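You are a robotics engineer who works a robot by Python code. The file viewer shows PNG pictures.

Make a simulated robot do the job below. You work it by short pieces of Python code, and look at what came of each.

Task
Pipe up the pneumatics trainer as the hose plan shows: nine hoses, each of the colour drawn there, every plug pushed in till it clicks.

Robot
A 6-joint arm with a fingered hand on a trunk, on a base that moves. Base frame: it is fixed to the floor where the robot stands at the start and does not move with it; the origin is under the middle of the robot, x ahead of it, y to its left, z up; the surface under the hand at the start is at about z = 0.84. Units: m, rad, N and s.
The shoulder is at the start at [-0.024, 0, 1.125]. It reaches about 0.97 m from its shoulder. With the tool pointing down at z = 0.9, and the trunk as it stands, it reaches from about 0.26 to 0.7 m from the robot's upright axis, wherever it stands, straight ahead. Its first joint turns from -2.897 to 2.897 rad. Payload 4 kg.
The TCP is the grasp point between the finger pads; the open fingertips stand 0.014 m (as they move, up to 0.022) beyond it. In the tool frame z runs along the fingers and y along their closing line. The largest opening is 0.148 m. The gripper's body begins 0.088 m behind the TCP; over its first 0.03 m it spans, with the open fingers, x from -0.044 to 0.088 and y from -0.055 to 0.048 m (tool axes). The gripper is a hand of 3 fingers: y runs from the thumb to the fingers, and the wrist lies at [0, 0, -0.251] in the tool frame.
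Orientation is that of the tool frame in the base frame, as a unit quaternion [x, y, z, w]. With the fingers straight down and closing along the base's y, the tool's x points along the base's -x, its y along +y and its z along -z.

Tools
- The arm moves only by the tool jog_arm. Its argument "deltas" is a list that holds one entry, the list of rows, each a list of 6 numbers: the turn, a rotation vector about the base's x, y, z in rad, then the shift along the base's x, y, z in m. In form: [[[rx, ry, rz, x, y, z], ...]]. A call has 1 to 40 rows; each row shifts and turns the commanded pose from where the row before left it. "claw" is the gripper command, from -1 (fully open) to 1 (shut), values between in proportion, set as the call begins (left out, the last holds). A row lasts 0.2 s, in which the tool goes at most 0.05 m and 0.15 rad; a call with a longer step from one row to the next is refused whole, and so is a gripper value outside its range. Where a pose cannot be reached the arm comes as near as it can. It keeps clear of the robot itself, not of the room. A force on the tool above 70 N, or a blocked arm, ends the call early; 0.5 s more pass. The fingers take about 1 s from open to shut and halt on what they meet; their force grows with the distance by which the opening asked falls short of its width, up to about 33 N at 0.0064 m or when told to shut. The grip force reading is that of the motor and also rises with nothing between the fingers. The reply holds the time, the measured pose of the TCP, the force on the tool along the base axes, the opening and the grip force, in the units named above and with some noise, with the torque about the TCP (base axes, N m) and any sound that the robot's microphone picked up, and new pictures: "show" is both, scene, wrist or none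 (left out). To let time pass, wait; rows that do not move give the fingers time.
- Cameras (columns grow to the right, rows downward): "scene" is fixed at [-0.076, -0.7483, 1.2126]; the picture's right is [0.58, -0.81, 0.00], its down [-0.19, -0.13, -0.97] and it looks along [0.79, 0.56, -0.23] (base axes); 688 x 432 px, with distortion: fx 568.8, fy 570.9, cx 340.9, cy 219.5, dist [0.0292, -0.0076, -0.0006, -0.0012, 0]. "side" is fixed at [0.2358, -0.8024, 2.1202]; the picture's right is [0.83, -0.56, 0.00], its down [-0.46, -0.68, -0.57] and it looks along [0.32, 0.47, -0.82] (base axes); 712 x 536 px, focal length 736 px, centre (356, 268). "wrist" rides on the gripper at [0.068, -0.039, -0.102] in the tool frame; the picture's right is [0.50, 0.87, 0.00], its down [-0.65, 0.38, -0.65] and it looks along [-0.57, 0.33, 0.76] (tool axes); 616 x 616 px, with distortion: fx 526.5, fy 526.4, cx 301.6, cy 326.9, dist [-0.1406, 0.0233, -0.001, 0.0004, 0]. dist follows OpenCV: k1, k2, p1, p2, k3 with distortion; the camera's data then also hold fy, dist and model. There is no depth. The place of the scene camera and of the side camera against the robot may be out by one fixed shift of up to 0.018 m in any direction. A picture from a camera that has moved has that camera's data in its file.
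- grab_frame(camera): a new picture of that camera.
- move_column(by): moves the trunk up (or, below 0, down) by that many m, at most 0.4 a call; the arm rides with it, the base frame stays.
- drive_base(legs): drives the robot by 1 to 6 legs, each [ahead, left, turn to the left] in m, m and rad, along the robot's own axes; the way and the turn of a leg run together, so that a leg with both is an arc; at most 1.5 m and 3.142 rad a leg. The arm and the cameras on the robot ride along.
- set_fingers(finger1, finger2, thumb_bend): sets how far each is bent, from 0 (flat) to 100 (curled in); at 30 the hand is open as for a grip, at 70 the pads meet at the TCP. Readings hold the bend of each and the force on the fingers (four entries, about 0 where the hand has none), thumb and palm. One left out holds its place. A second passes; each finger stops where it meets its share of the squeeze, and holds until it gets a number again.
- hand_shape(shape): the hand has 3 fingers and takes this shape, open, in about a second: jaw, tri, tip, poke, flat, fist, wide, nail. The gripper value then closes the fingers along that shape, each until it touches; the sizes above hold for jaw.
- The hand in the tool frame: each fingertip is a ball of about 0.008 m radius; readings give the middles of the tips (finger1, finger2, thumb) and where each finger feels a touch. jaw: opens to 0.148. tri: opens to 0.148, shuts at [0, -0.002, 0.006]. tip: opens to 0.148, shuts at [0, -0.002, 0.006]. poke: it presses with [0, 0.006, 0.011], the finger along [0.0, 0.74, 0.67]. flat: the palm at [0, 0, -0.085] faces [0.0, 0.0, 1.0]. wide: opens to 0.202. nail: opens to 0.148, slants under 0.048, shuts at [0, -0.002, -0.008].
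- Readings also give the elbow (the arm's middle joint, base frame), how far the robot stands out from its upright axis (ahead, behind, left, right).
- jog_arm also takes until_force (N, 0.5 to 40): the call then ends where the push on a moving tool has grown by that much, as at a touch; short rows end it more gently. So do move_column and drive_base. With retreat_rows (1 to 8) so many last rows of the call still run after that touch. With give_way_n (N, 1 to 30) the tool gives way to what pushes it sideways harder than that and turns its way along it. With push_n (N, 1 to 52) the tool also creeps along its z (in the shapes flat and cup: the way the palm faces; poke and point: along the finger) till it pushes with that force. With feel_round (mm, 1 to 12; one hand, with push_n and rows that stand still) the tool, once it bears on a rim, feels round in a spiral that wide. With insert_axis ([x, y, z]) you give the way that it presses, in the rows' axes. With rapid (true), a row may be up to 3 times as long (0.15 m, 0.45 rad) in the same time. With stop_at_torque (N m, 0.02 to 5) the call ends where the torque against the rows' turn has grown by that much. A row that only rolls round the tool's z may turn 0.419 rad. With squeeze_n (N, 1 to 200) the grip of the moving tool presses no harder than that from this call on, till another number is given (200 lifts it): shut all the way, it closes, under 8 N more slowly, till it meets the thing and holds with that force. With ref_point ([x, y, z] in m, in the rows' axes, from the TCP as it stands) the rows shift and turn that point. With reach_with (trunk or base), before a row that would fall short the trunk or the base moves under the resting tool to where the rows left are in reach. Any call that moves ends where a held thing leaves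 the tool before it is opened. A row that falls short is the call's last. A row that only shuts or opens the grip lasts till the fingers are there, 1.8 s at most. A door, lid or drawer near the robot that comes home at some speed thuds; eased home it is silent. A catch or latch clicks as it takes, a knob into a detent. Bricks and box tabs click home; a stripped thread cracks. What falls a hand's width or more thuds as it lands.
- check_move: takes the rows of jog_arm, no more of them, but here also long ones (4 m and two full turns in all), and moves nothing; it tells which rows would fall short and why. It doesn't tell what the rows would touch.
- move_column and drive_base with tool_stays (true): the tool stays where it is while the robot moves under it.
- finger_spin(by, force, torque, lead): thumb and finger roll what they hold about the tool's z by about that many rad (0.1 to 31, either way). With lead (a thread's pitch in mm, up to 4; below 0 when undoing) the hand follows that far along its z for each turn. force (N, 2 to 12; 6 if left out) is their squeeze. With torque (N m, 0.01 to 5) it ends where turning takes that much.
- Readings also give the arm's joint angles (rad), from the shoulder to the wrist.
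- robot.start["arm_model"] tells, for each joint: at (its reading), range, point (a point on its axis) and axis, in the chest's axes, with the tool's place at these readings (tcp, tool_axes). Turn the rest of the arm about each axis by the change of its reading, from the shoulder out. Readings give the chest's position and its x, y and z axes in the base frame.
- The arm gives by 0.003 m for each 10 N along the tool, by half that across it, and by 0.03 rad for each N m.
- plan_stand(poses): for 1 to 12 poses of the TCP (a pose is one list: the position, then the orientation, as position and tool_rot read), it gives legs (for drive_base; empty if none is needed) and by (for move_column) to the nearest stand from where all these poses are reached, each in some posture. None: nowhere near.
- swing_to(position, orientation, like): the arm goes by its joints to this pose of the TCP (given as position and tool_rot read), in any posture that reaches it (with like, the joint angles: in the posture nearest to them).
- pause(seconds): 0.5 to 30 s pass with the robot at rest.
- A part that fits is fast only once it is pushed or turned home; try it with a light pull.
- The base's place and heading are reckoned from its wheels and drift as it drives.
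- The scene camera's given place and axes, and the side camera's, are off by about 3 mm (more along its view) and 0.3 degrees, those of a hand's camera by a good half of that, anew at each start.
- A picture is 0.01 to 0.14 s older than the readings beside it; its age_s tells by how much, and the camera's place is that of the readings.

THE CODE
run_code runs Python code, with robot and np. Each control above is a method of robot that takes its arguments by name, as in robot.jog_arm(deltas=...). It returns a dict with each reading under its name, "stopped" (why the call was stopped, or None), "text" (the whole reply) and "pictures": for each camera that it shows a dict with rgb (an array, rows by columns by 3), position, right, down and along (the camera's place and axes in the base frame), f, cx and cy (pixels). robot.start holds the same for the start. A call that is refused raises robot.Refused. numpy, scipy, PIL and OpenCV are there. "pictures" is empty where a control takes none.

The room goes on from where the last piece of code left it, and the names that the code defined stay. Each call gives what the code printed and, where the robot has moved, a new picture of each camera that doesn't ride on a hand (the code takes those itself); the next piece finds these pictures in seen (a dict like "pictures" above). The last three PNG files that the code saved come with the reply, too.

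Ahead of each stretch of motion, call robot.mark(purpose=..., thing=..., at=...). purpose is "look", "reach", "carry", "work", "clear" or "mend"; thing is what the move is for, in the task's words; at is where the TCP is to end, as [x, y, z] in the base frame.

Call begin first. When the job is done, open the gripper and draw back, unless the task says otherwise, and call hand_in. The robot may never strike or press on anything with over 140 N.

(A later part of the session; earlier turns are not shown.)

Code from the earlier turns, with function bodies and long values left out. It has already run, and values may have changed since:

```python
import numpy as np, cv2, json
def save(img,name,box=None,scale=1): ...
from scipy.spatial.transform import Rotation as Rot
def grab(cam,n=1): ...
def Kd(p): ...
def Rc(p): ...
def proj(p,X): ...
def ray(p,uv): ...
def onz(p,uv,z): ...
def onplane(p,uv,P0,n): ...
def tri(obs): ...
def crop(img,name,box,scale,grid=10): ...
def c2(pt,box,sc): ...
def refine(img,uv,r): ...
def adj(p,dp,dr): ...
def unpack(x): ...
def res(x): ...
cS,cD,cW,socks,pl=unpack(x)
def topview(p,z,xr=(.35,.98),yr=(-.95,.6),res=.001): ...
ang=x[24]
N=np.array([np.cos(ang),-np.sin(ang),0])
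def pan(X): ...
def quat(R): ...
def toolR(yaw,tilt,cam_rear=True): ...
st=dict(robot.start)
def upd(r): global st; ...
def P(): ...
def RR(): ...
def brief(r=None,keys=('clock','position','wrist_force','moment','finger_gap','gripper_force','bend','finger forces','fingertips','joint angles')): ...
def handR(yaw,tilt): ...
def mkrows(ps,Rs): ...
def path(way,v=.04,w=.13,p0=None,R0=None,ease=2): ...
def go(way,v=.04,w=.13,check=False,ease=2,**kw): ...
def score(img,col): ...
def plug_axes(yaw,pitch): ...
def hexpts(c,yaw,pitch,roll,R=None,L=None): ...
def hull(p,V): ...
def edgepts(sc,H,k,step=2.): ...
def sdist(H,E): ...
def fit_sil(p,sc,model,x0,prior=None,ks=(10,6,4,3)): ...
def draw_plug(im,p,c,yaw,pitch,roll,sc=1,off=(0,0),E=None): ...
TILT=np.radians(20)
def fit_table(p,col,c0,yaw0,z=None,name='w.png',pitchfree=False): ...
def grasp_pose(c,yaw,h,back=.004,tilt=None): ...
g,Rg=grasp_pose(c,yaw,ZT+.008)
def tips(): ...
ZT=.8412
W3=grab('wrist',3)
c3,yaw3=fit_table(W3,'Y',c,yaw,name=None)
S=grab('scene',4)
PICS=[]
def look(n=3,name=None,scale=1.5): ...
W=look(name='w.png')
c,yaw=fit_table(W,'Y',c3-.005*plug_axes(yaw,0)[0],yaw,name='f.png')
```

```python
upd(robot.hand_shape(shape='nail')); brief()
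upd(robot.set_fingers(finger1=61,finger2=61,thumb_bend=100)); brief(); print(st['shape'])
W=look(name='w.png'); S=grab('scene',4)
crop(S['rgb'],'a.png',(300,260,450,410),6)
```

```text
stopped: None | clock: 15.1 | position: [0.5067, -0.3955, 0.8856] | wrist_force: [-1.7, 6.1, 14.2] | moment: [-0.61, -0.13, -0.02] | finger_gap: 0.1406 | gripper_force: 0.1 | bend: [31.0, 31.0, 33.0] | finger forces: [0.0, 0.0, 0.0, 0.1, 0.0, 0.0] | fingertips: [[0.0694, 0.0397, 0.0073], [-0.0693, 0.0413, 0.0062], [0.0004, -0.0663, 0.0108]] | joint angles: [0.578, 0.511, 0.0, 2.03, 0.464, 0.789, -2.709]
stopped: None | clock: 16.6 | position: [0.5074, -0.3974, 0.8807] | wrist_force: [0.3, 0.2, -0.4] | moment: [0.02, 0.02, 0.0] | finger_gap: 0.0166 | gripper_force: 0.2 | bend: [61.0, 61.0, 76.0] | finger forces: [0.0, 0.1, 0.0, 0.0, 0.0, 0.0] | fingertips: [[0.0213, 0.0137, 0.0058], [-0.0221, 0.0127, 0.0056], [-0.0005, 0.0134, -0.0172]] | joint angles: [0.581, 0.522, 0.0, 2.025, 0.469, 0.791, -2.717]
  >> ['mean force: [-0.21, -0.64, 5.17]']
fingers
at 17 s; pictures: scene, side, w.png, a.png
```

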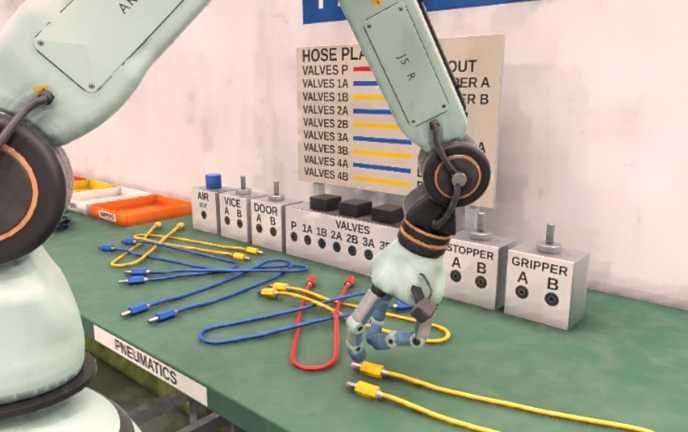

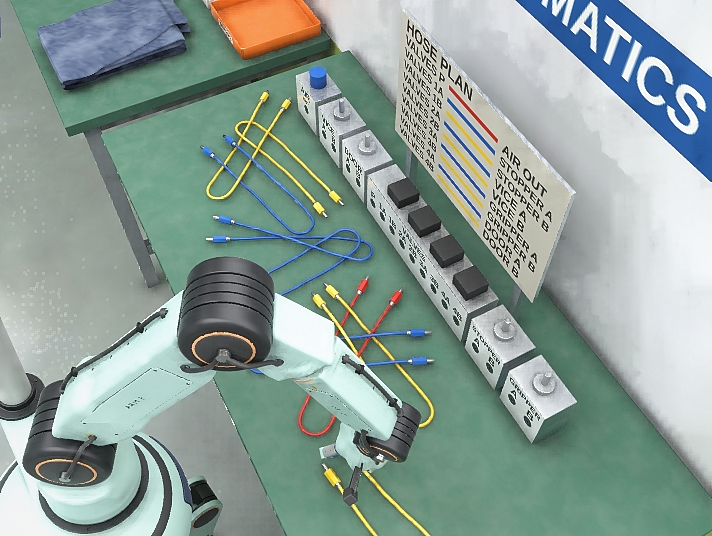

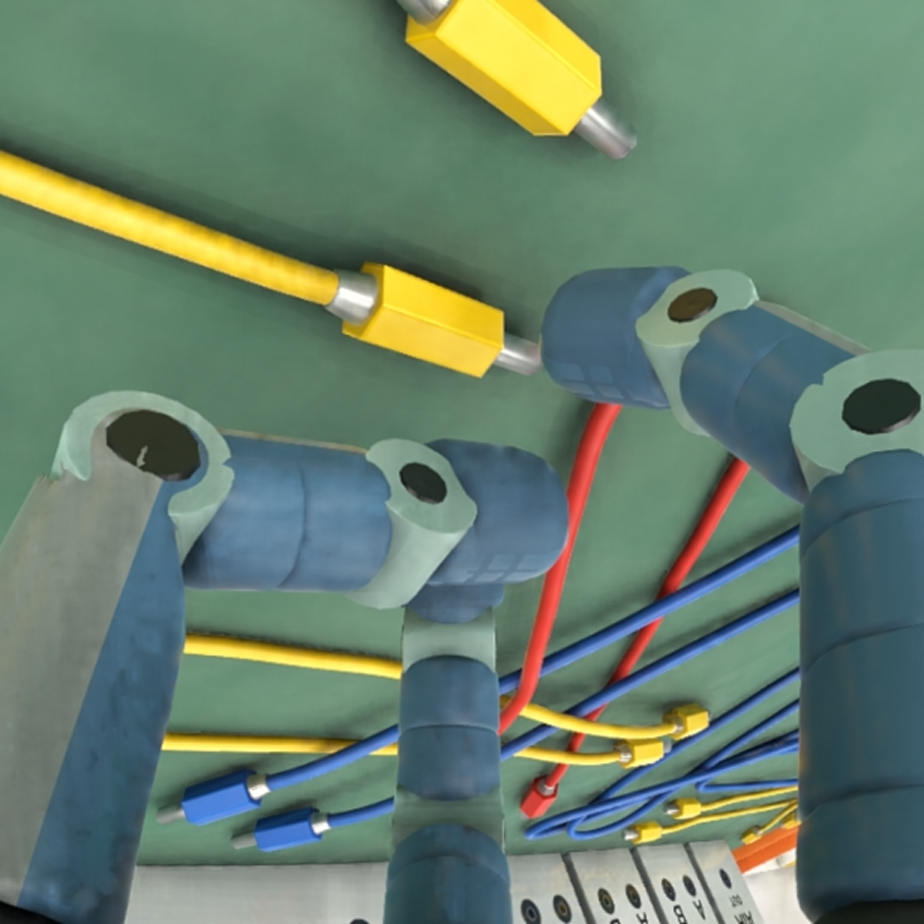

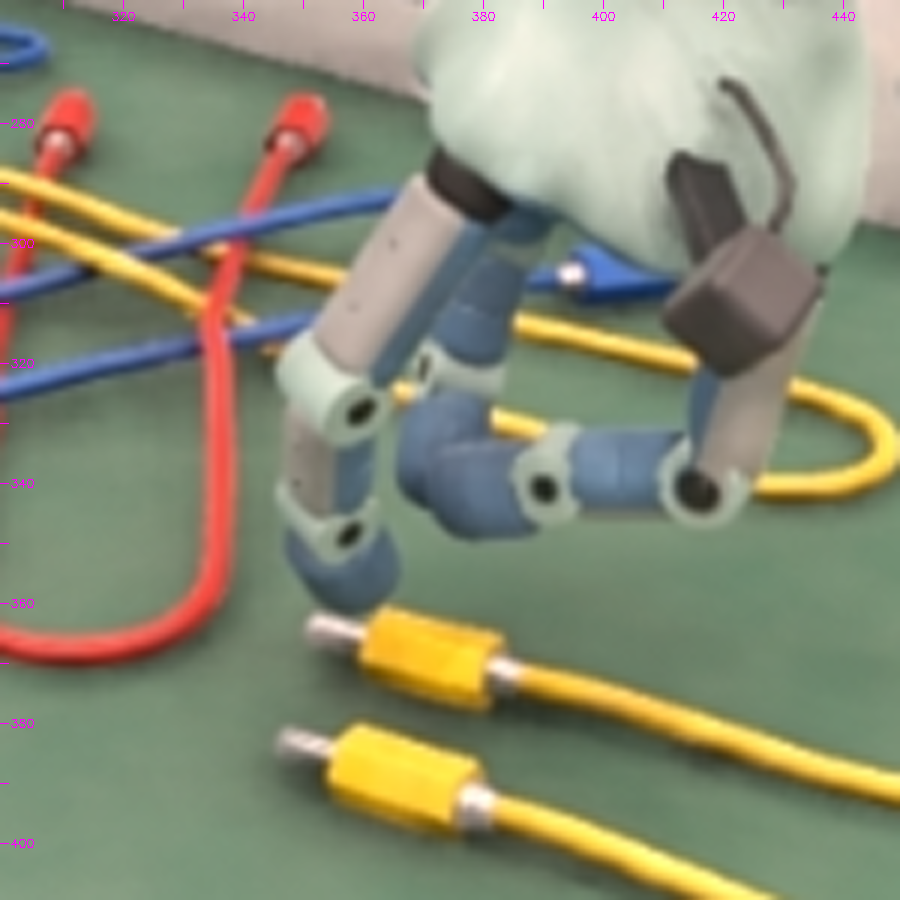

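```python
upd(robot.set_fingers(thumb_bend=100)); brief()
W=look()
c,yaw=fit_table(W,'Y',c+[.002,-.003,0],yaw-.07,name='f.png')
PIN=np.array([0,.0085,.0058])
g,Rg=grasp_pose(c,yaw,ZT+.0095,back=.002)
robot.mark(purpose='mend',thing='yellow hose, first plug',at=list(map(float,g)))
go([(g,Rg)],v=.012); brief(); print(g,tips())
upd(robot.set_fingers(finger1=66,finger2=66)); brief(); print(tips())
W=look(name='w.png'); S=grab('scene',4)
crop(S['rgb'],'a.png',(300,260,450,410),6)
```

```text
stopped: None | clock: 17.5 | position: [0.5074, -0.3975, 0.8807] | wrist_force: [0.1, 0.7, 0.2] | moment: [0.0, 0.04, 0.0] | finger_gap: 0.0373 | gripper_force: 0.0 | bend: [61.0, 61.0, 100.0] | finger forces: [0.0, 0.0, 0.1, 0.1, 0.1, 0.0] | fingertips: [[0.0213, 0.0137, 0.0058], [-0.0212, 0.0129, 0.0063], [-0.0007, 0.0275, -0.0389]] | joint angles: [0.581, 0.524, 0.0, 2.025, 0.469, 0.792, -2.717]
  >> ['mean force: [0.06, -0.07, 0.05]']
plug [ 0.5066 -0.3915  0.8482] yaw 97.2 roll -7.1 fit 0.26 0.81
stopped: None | clock: 18.9 | position: [0.5074, -0.4029, 0.854] | wrist_force: [-0.2, -0.2, -0.4] | moment: [-0.02, -0.01, -0.02] | finger_gap: 0.0365 | gripper_force: 0.3 | bend: [61.0, 61.0, 100.0] | finger forces: [0.0, 0.0, 0.0, 0.0, 0.0, 0.0] | fingertips: [[0.0213, 0.0137, 0.0058], [-0.0212, 0.0129, 0.0063], [0.0, 0.029, -0.0387]] | joint angles: [0.592, 0.586, 0.0, 2.018, 0.511, 0.733, -2.724]
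  >> ["joints allow a turn about the tool's z of: [5.76, -0.175]"]
[ 0.5081 -0.4034  0.8532] [[ 0.4844 -0.3908  0.8532]
 [ 0.5266 -0.3861  0.8525]
 [ 0.5056 -0.389   0.9003]]
stopped: None | clock: 20.1 | position: [0.5073, -0.4027, 0.8544] | wrist_force: [-0.4, 1.3, 0.5] | moment: [0.04, 0.0, 0.0] | finger_gap: 0.0361 | gripper_force: 2.0 | bend: [66.0, 66.0, 100.0] | finger forces: [1.2, 1.8, 0.0, 0.0, 0.0, 0.1] | fingertips: [[0.0144, 0.0068, 0.0056], [-0.0126, 0.0077, 0.0069], [0.0, 0.029, -0.0387]] | joint angles: [0.592, 0.585, 0.0, 2.018, 0.511, 0.733, -2.724]
  >> ['mean force: [-0.34, -0.01, 0.27]', 'touch: [[0.0082, 0.0066, 0.0097], [-0.0085, 0.0056, 0.0095], -]']
[[ 0.492  -0.3963  0.8515]
 [ 0.5186 -0.3916  0.8505]
 [ 0.5055 -0.3888  0.9007]]
at 20 s; pictures: scene, side, f.png, w.png, a.png
```

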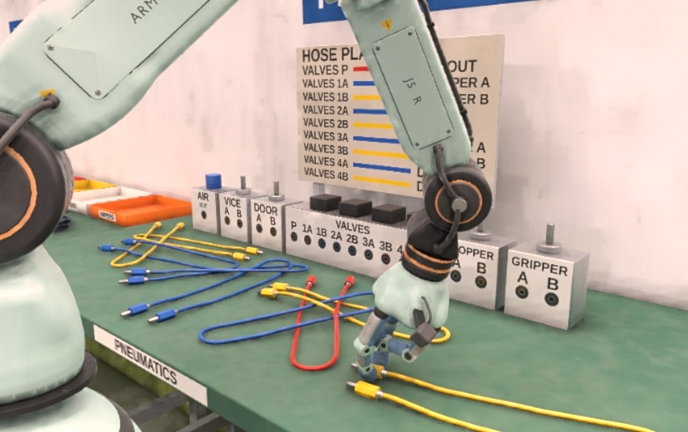

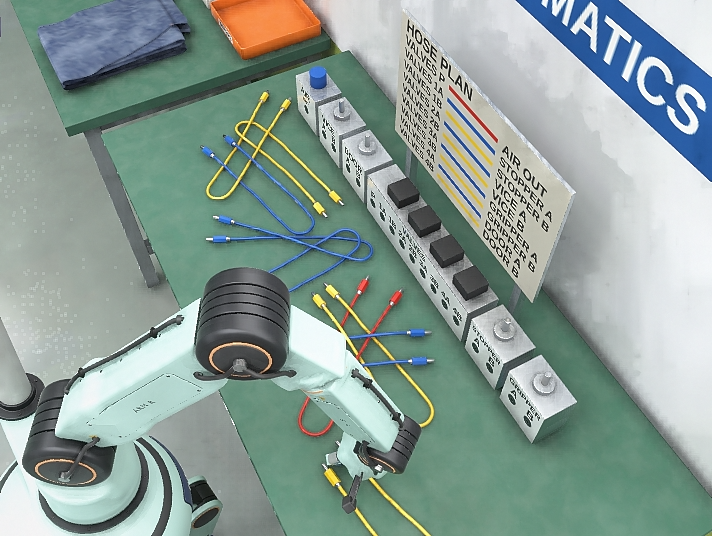

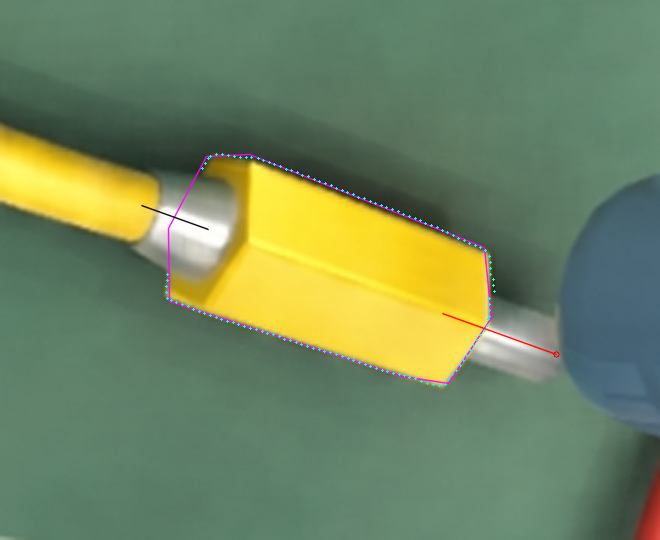

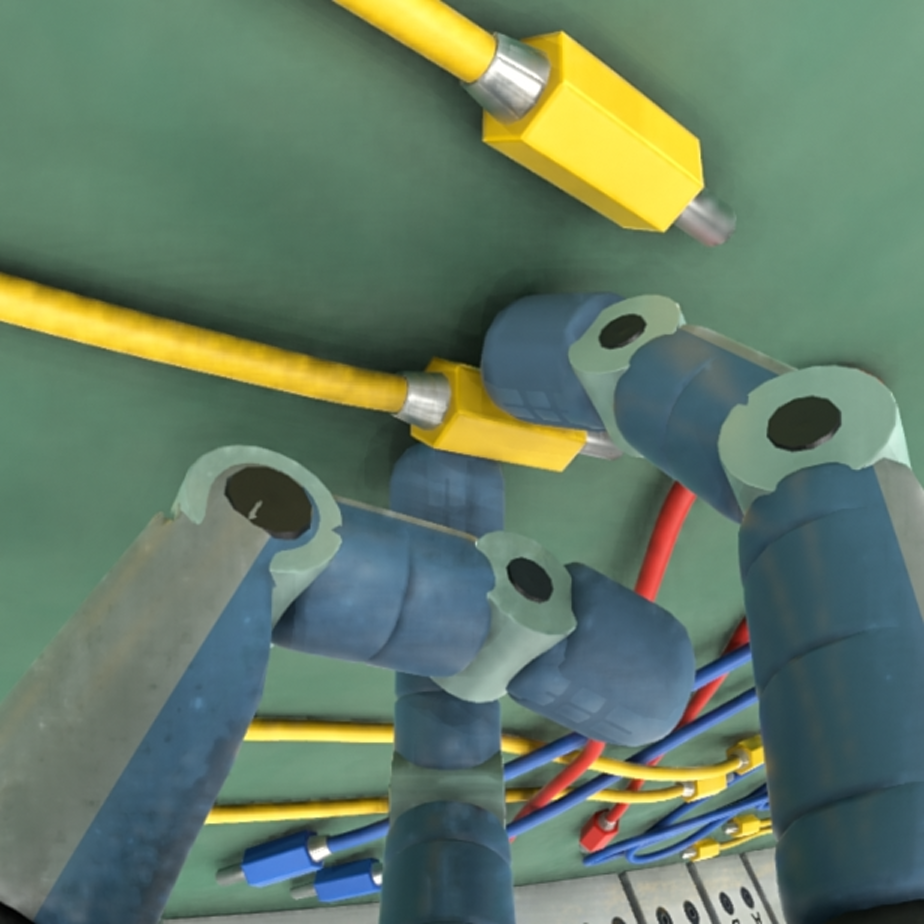

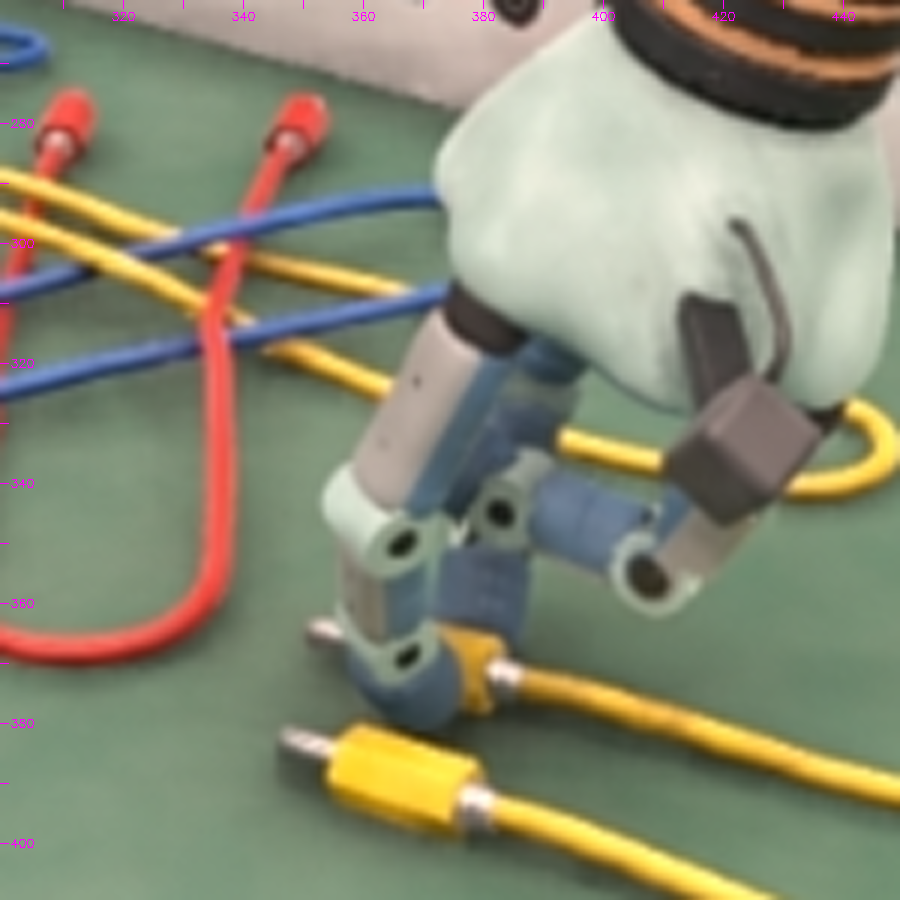

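```python
upd(robot.set_fingers(finger1=69,finger2=69)); brief(); print(tips())
W=look(name='w.png'); S=grab('scene',4)
crop(S['rgb'],'a.png',(330,320,430,410),8)
```

```text
stopped: None | clock: 21.1 | position: [0.508, -0.4015, 0.8573] | wrist_force: [0.4, 1.7, 10.0] | moment: [0.11, 0.07, 0.03] | finger_gap: 0.0391 | gripper_force: 13.3 | bend: [66.0, 66.0, 100.0] | finger forces: [14.8, 12.1, 0.1, 0.0, 0.0, 0.0] | fingertips: [[0.0112, 0.005, 0.009], [-0.0124, 0.0055, 0.0089], [0.0, 0.029, -0.0387]] | joint angles: [0.593, 0.579, 0.0, 2.018, 0.508, 0.742, -2.721]
  >> ['mean force: [-0.36, 0.73, 7.6]', 'touch: [[0.0066, 0.0037, 0.0109], [-0.007, 0.0039, 0.0108], -]']
[[ 0.4959 -0.3952  0.8506]
 [ 0.5193 -0.3918  0.8508]
 [ 0.5062 -0.3877  0.9036]]
at 21 s; pictures: scene, side, w.png, a.png
```

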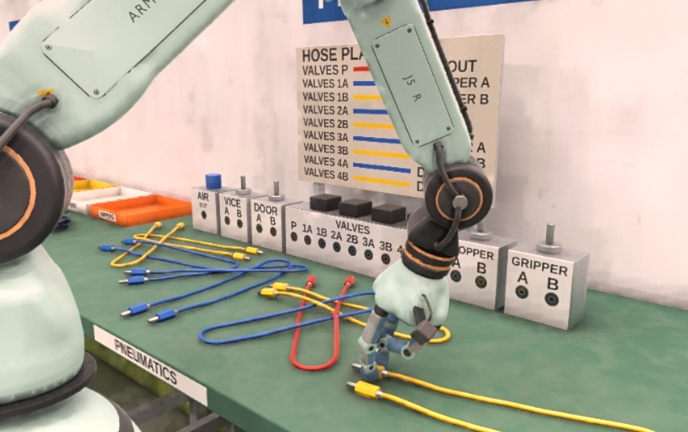

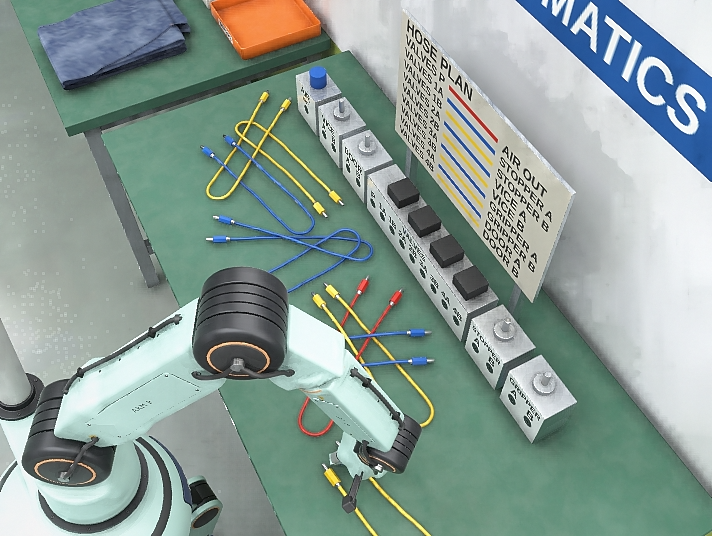

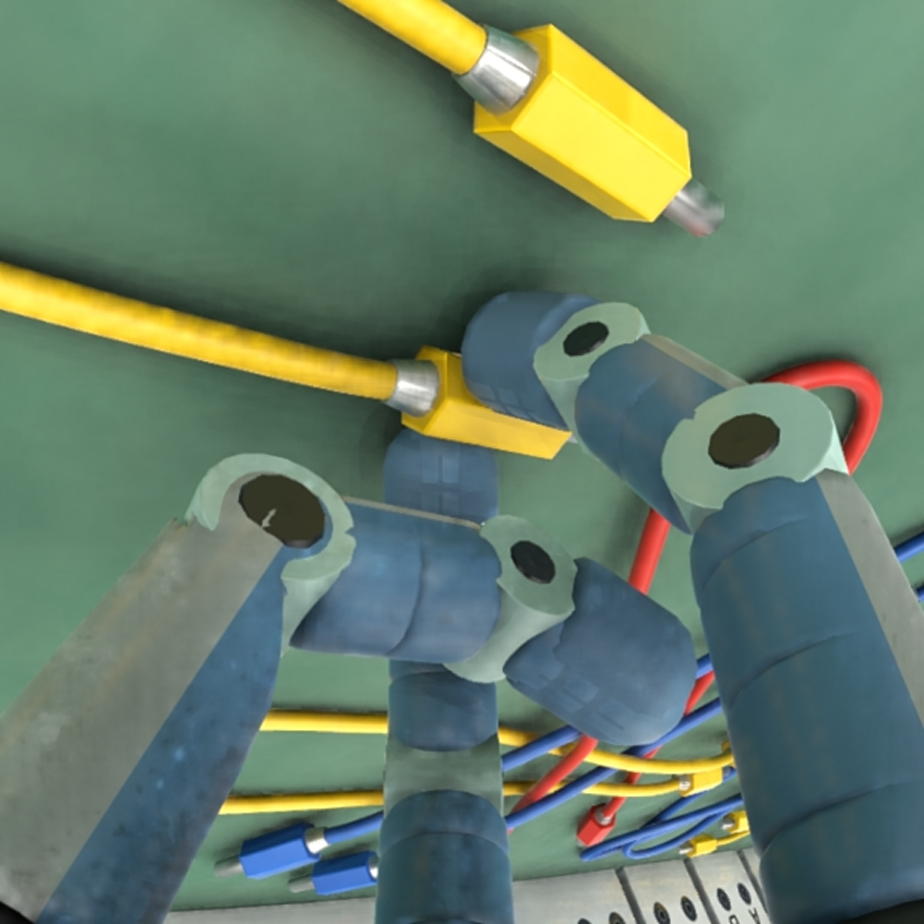

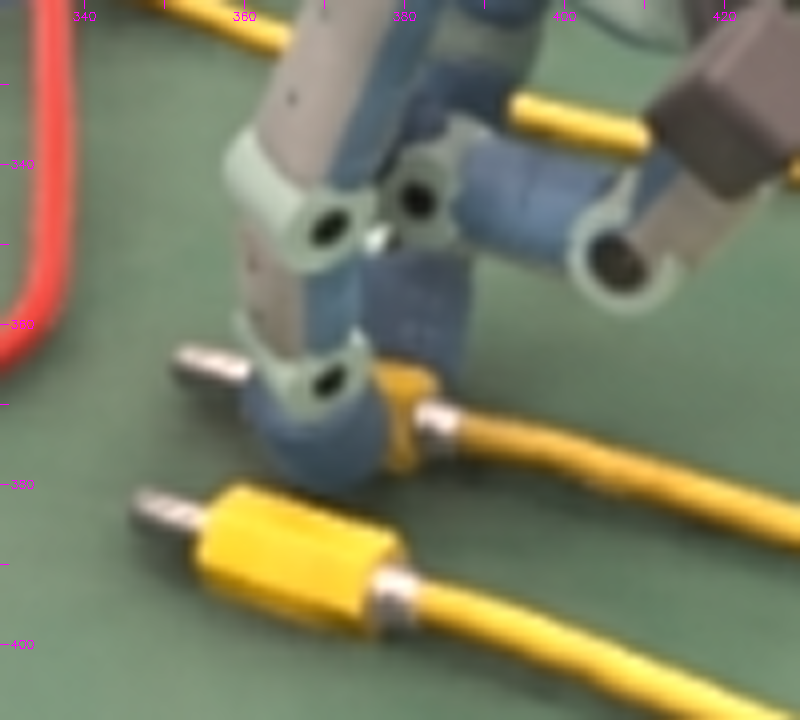

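```python
robot.mark(purpose='carry',thing='yellow hose, first plug',at=list(map(float,P()+[0,0,.025])))
upd(robot.jog_arm(deltas=[[[0,0,0,0,0,z] for z in (.0015,.002,.003,.005,.008,.008)]])); brief(); print(tips())
W=look(name='w.png'); S=grab('scene',4)
crop(S['rgb'],'a.png',(330,300,430,410),8)
```

```text
stopped: None | clock: 22.7 | position: [0.5078, -0.4027, 0.8803] | wrist_force: [-0.7, -1.0, -0.2] | moment: [0.02, 0.02, -0.01] | finger_gap: 0.0391 | gripper_force: 8.6 | bend: [67.0, 68.0, 100.0] | finger forces: [8.4, 8.7, 0.0, 0.0, 0.2, 0.1] | fingertips: [[0.0104, 0.0034, 0.0082], [-0.01, 0.0028, 0.0081], [0.0, 0.029, -0.0387]] | joint angles: [0.595, 0.524, 0.0, 2.025, 0.482, 0.782, -2.688]
  >> ['touch: [[0.0057, 0.0038, 0.0121], [-0.0056, 0.0044, 0.0138], -]', "joints allow a turn about the tool's z of: [5.585, -0.349]"]
[[ 0.4967 -0.3981  0.8738]
 [ 0.517  -0.3961  0.8736]
 [ 0.506  -0.3888  0.9266]]
at 23 s; pictures: scene, side, w.png, a.png
```

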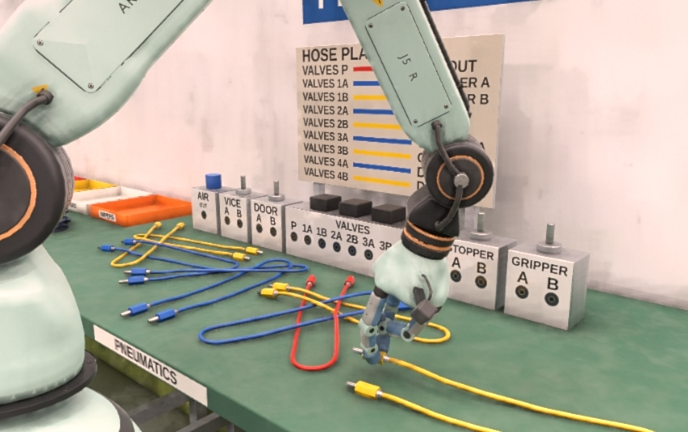

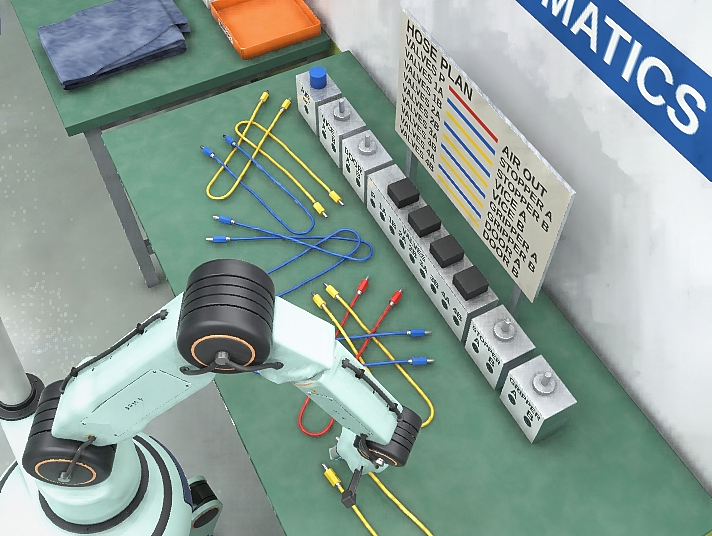

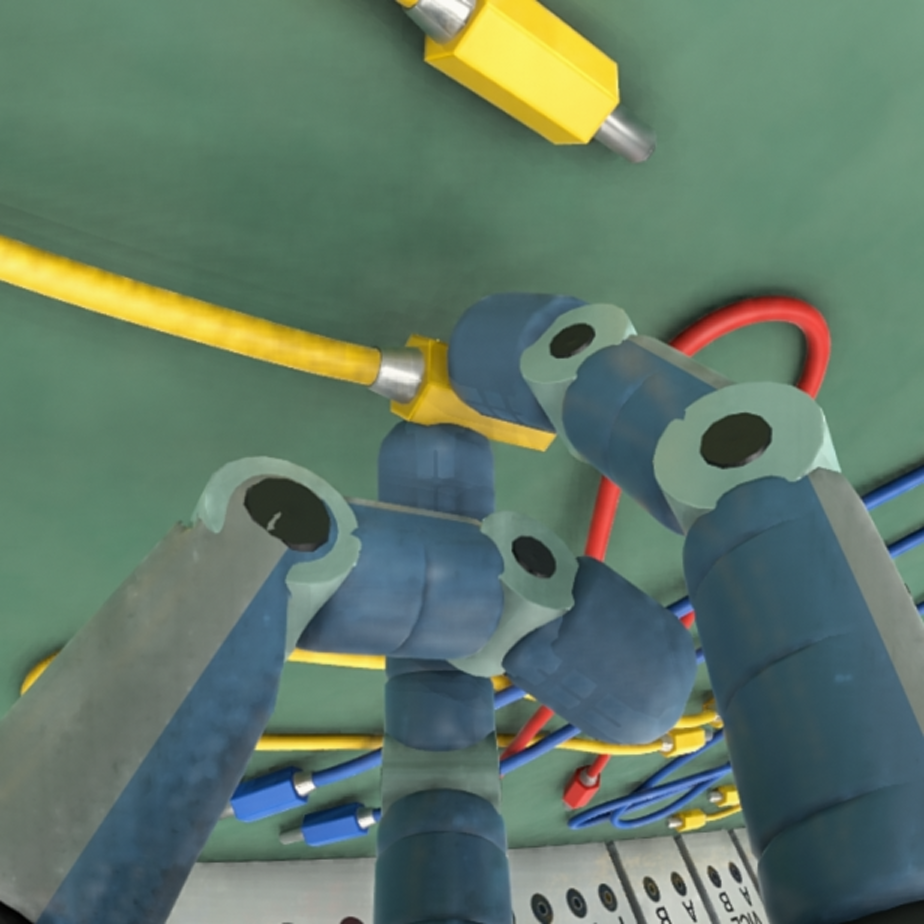

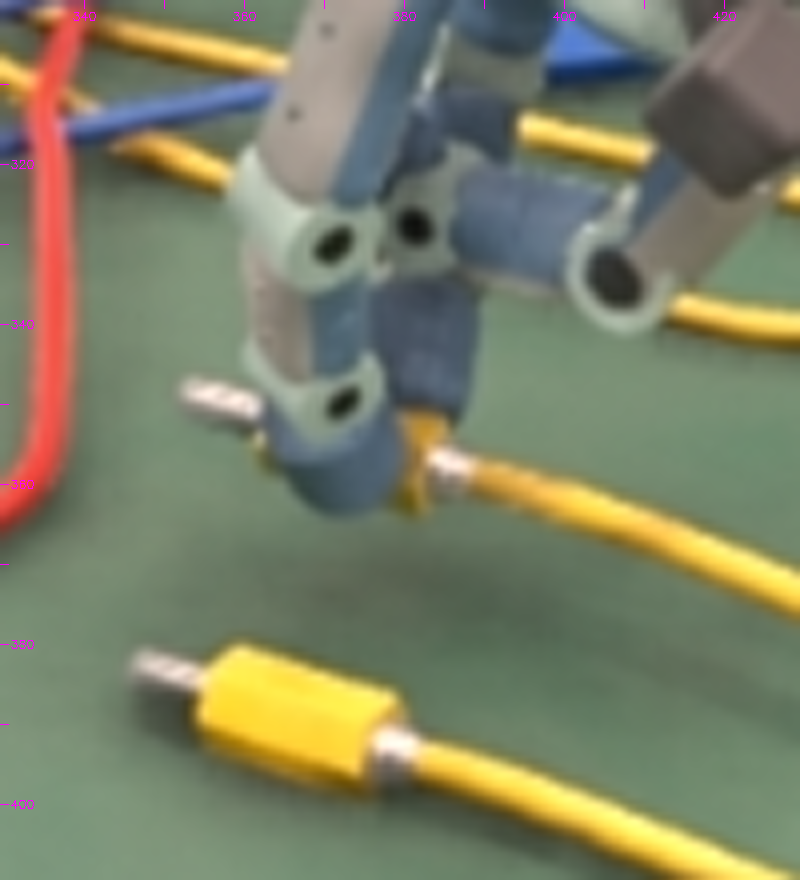

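```python
def fit_hand(p,col,name='f.png',verbose=True,x0s=None):
    s=p['st']; Rt=Rot.from_quat(s['tool_rot']).as_matrix(); T=np.array(s['position']); ft=np.array(s['fingertips'])
    mid=(ft[0]+ft[1])/2; sc=score(p['rgb'],col)
    def mdl(y): return T+hexpts(y[:3],np.pi/2+y[3],y[4],y[5])@Rt.T
    best=None
    for dz in (0,.003,.006):
      for dy in (-.003,.002,.007):
        for r0 in (0,.52):
            x0=np.r_[mid+[0,dy,dz],0,TILT,r0]
            xx,E,md,cov=fit_sil(p,sc,mdl,x0,prior=lambda y:[(y[0]-mid[0])/.0004,y[3]/.04,(y[4]-TILT)/.3],ks=(8,5,3,2))
            if best is None or cov>best[3]: best=(xx,E,md,cov)
    xx,E,md,cov=best
    a=plug_axes(np.pi/2+xx[3],xx[4])[0]
    if verbose: print('in hand: centre',xx[:3],'rel tips',xx[:3]-mid,'yaw,pitch,roll',np.degrees(xx[3:]).round(1),'fit',round(md,2),round(cov,2))
    if name:
        im=crop(p['rgb'],None,(220,170,440,350),4,0); H=hull(p,mdl(xx)); f=lambda u: tuple(np.round((np.array(u)-(220,170)+.5)*4-.5).astype(int))
        for i in range(len(H)): cv2.line(im,f(H[i]),f(H[(i+1)%len(H)]),(255,0,255),1,cv2.LINE_AA)
        for e in E: cv2.circle(im,f(e),1,(0,255,255),-1)
        u=proj(p,T+np.array([xx[:3]+a*d for d in (.03,.014,-.014,-.022)])@Rt.T)
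        cv2.line(im,f(u[0]),f(u[1]),(255,0,0),1); cv2.line(im,f(u[2]),f(u[3]),(0,0,0),1); cv2.circle(im,f(u[0]),3,(255,0,0),1)
        save(im,name)
    return xx[:3],a
for p_,nm in zip(PICS[-3:],'abc'): fit_hand(p_,'Y',name=nm+'.png')
```

```text
in hand: centre [0.0029 0.0072 0.0052] rel tips [ 0.002  -0.0001 -0.001 ] yaw,pitch,roll [  3.   23.8 115.3] fit 0.15 0.56
in hand: centre [0.0034 0.0049 0.0104] rel tips [ 0.004  -0.0003  0.0015] yaw,pitch,roll [  0.7  21.8 118.6] fit 0.13 0.54
in hand: centre [0.002  0.0043 0.0137] rel tips [0.0018 0.0012 0.0055] yaw,pitch,roll [-2.4 16.2 -1.5] fit 0.16 0.38
at 23 s; pictures: a.png, b.png, c.png
```

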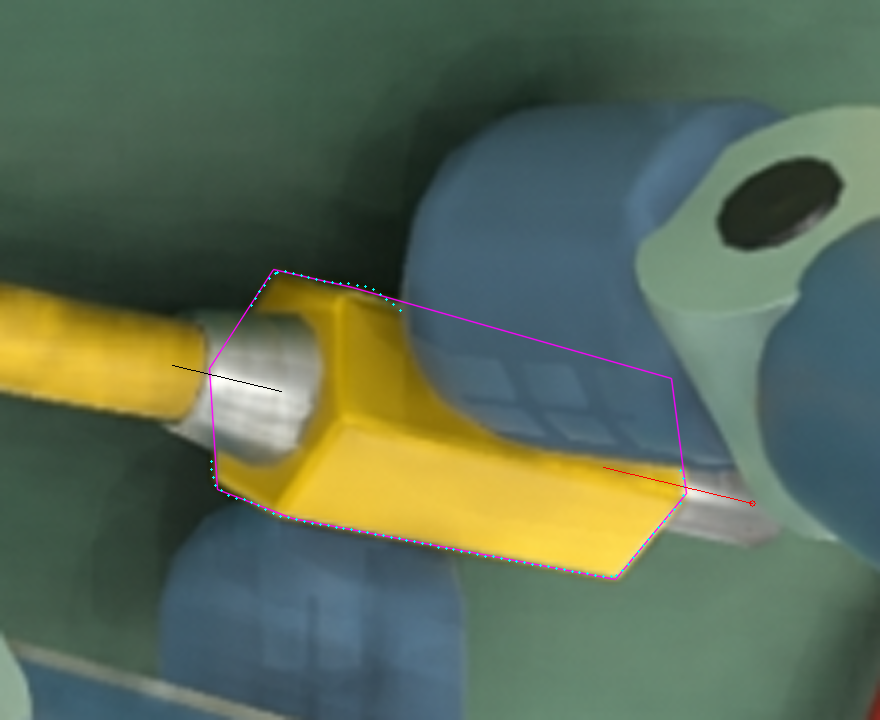

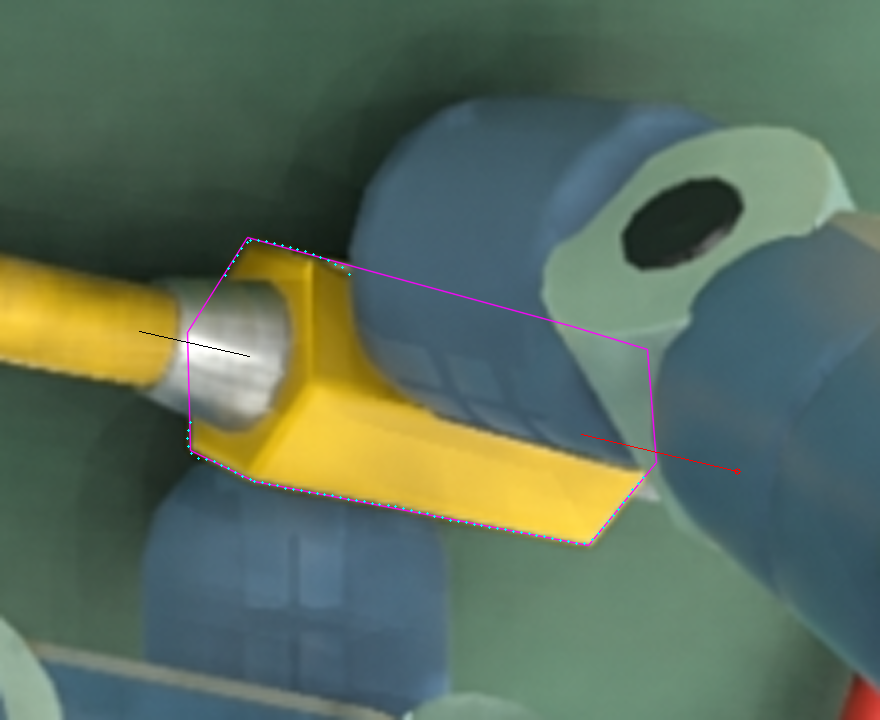

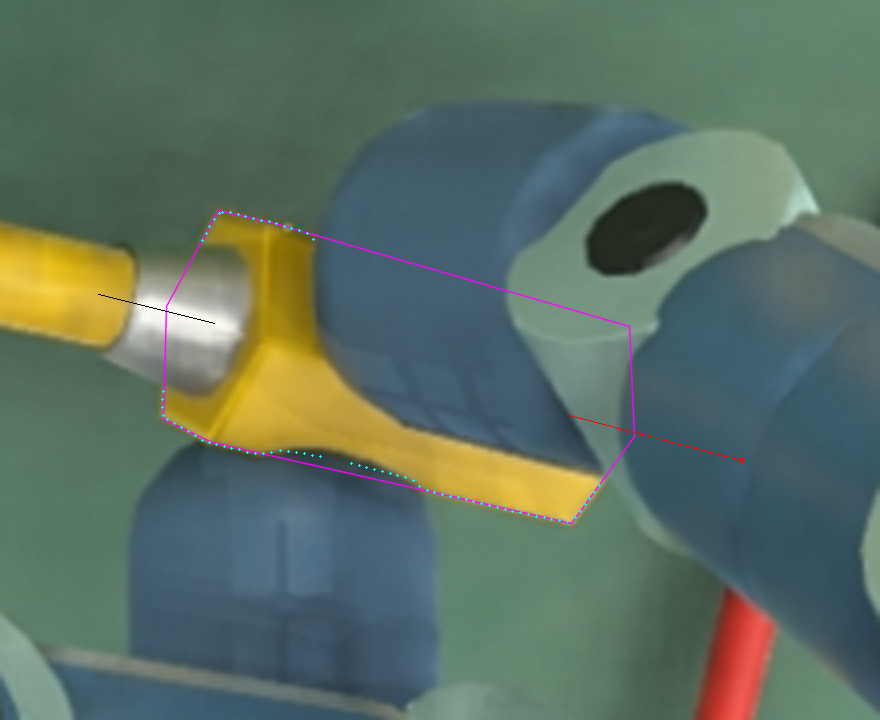

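```python
upd(robot.pause(seconds=2)); brief()
W=look(); fit_hand(W,'Y')
```

```text
stopped: None | clock: 24.7 | position: [0.5078, -0.4027, 0.8801] | wrist_force: [-0.5, -1.0, -0.8] | moment: [0.01, -0.02, 0.02] | finger_gap: 0.0391 | gripper_force: 8.5 | bend: [67.0, 68.0, 100.0] | finger forces: [8.5, 8.7, 0.0, 0.0, 0.0, 0.0] | fingertips: [[0.0104, 0.0034, 0.0082], [-0.01, 0.0028, 0.0081], [0.0, 0.029, -0.0387]] | joint angles: [0.595, 0.525, 0.0, 2.023, 0.482, 0.782, -2.688]
  >> ['mean force: [0.02, -0.21, -0.06]', 'touch: [[0.0056, 0.0041, 0.0116], [-0.0052, 0.0042, 0.0126], -]']
in hand: centre [0.002  0.0043 0.0138] rel tips [0.0018 0.0012 0.0057] yaw,pitch,roll [-2.7 15.8 58.8] fit 0.15 0.38
at 25 s; pictures: scene, side, f.png
```

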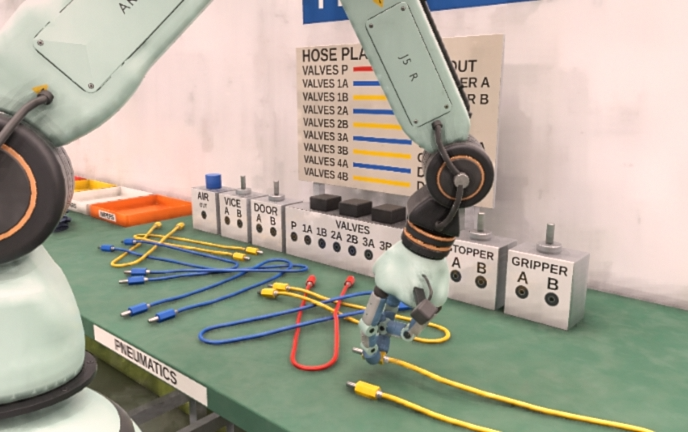

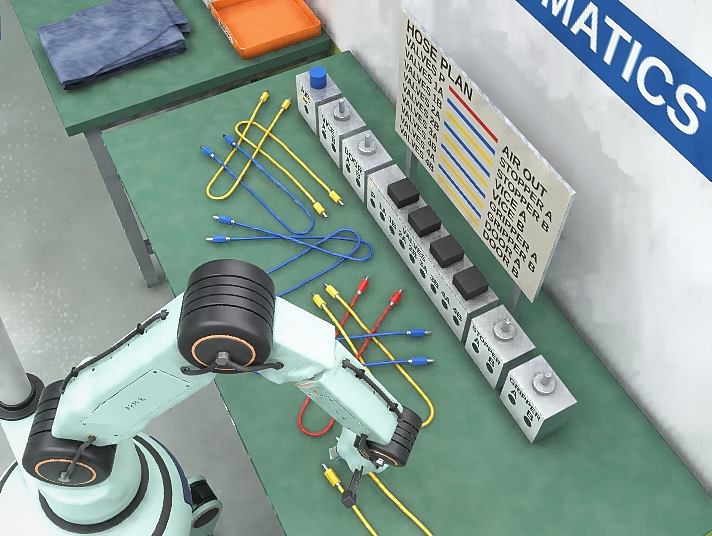

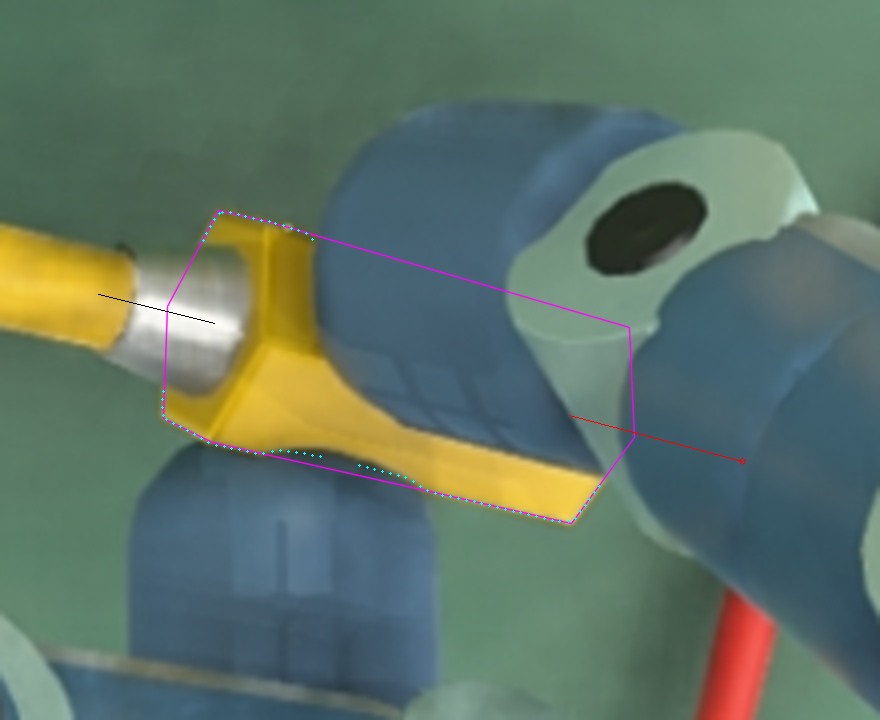

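```python
hc=np.array([0.0002,.0055,.016]); hp=np.radians(16)
def ins_pose(sock,gap,hc,hp,tilt,hy=0,yaw=None):
    """tool pose with the stem tip 'gap' before the socket"""
    R=handR((-ang if yaw is None else yaw),tilt); a=plug_axes(np.pi/2+hy,hp)[0]
    tip=hc+a*.030
    return np.array(sock)-N*gap-R@tip,R
p1,R1=ins_pose(socks['GB']+[.003,0,0],.035,hc,hp,np.radians(18))
mid=(P()+p1)/2+[-.03,0,.025]
Rm=handR(np.radians(40),np.radians(19))
go([(mid,Rm),(p1,R1)],check=True)
robot.mark(purpose='carry',thing='yellow hose, plug for GRIPPER B',at=list(map(float,p1)))
go([(mid,Rm),(p1,R1)],v=.03,w=.12); brief()
W=look(name='w.png'); fit_hand(W,'Y'); S=grab('scene',4)
crop(S['rgb'],'a.png',(440,220,620,350),6)
```

```text
16 rows every row is in reach
fingertips at the last pose, as now bent (base frame): [[0.727, -0.519, 0.891], [0.725, -0.539, 0.891], [0.736, -0.53, 0.943]]
stopped: None | clock: 28.7 | position: [0.7198, -0.5283, 0.8983] | wrist_force: [0.2, -0.4, 0.2] | moment: [-0.03, 0.02, 0.01] | finger_gap: 0.0393 | gripper_force: 8.3 | bend: [68.0, 68.0, 100.0] | finger forces: [8.8, 8.9, 0.0, 0.0, 0.0, 0.0] | fingertips: [[0.01, 0.0019, 0.0075], [-0.01, 0.0028, 0.0081], [0.0, 0.029, -0.0387]] | joint angles: [0.525, 0.703, 0.0, 1.534, 0.38, 0.529, -0.698]
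  >> ['touch: [[0.0061, 0.0034, 0.0124], [-0.0059, 0.0036, 0.0122], -]', "joints allow a turn about the tool's z of: [3.665, -2.269]"]
in hand: centre [0.0018 0.0043 0.0142] rel tips [0.0018 0.0019 0.0064] yaw,pitch,roll [-6.9 10.7 59.2] fit 0.16 0.37
at 29 s; pictures: scene, side, w.png, f.png, a.png
```

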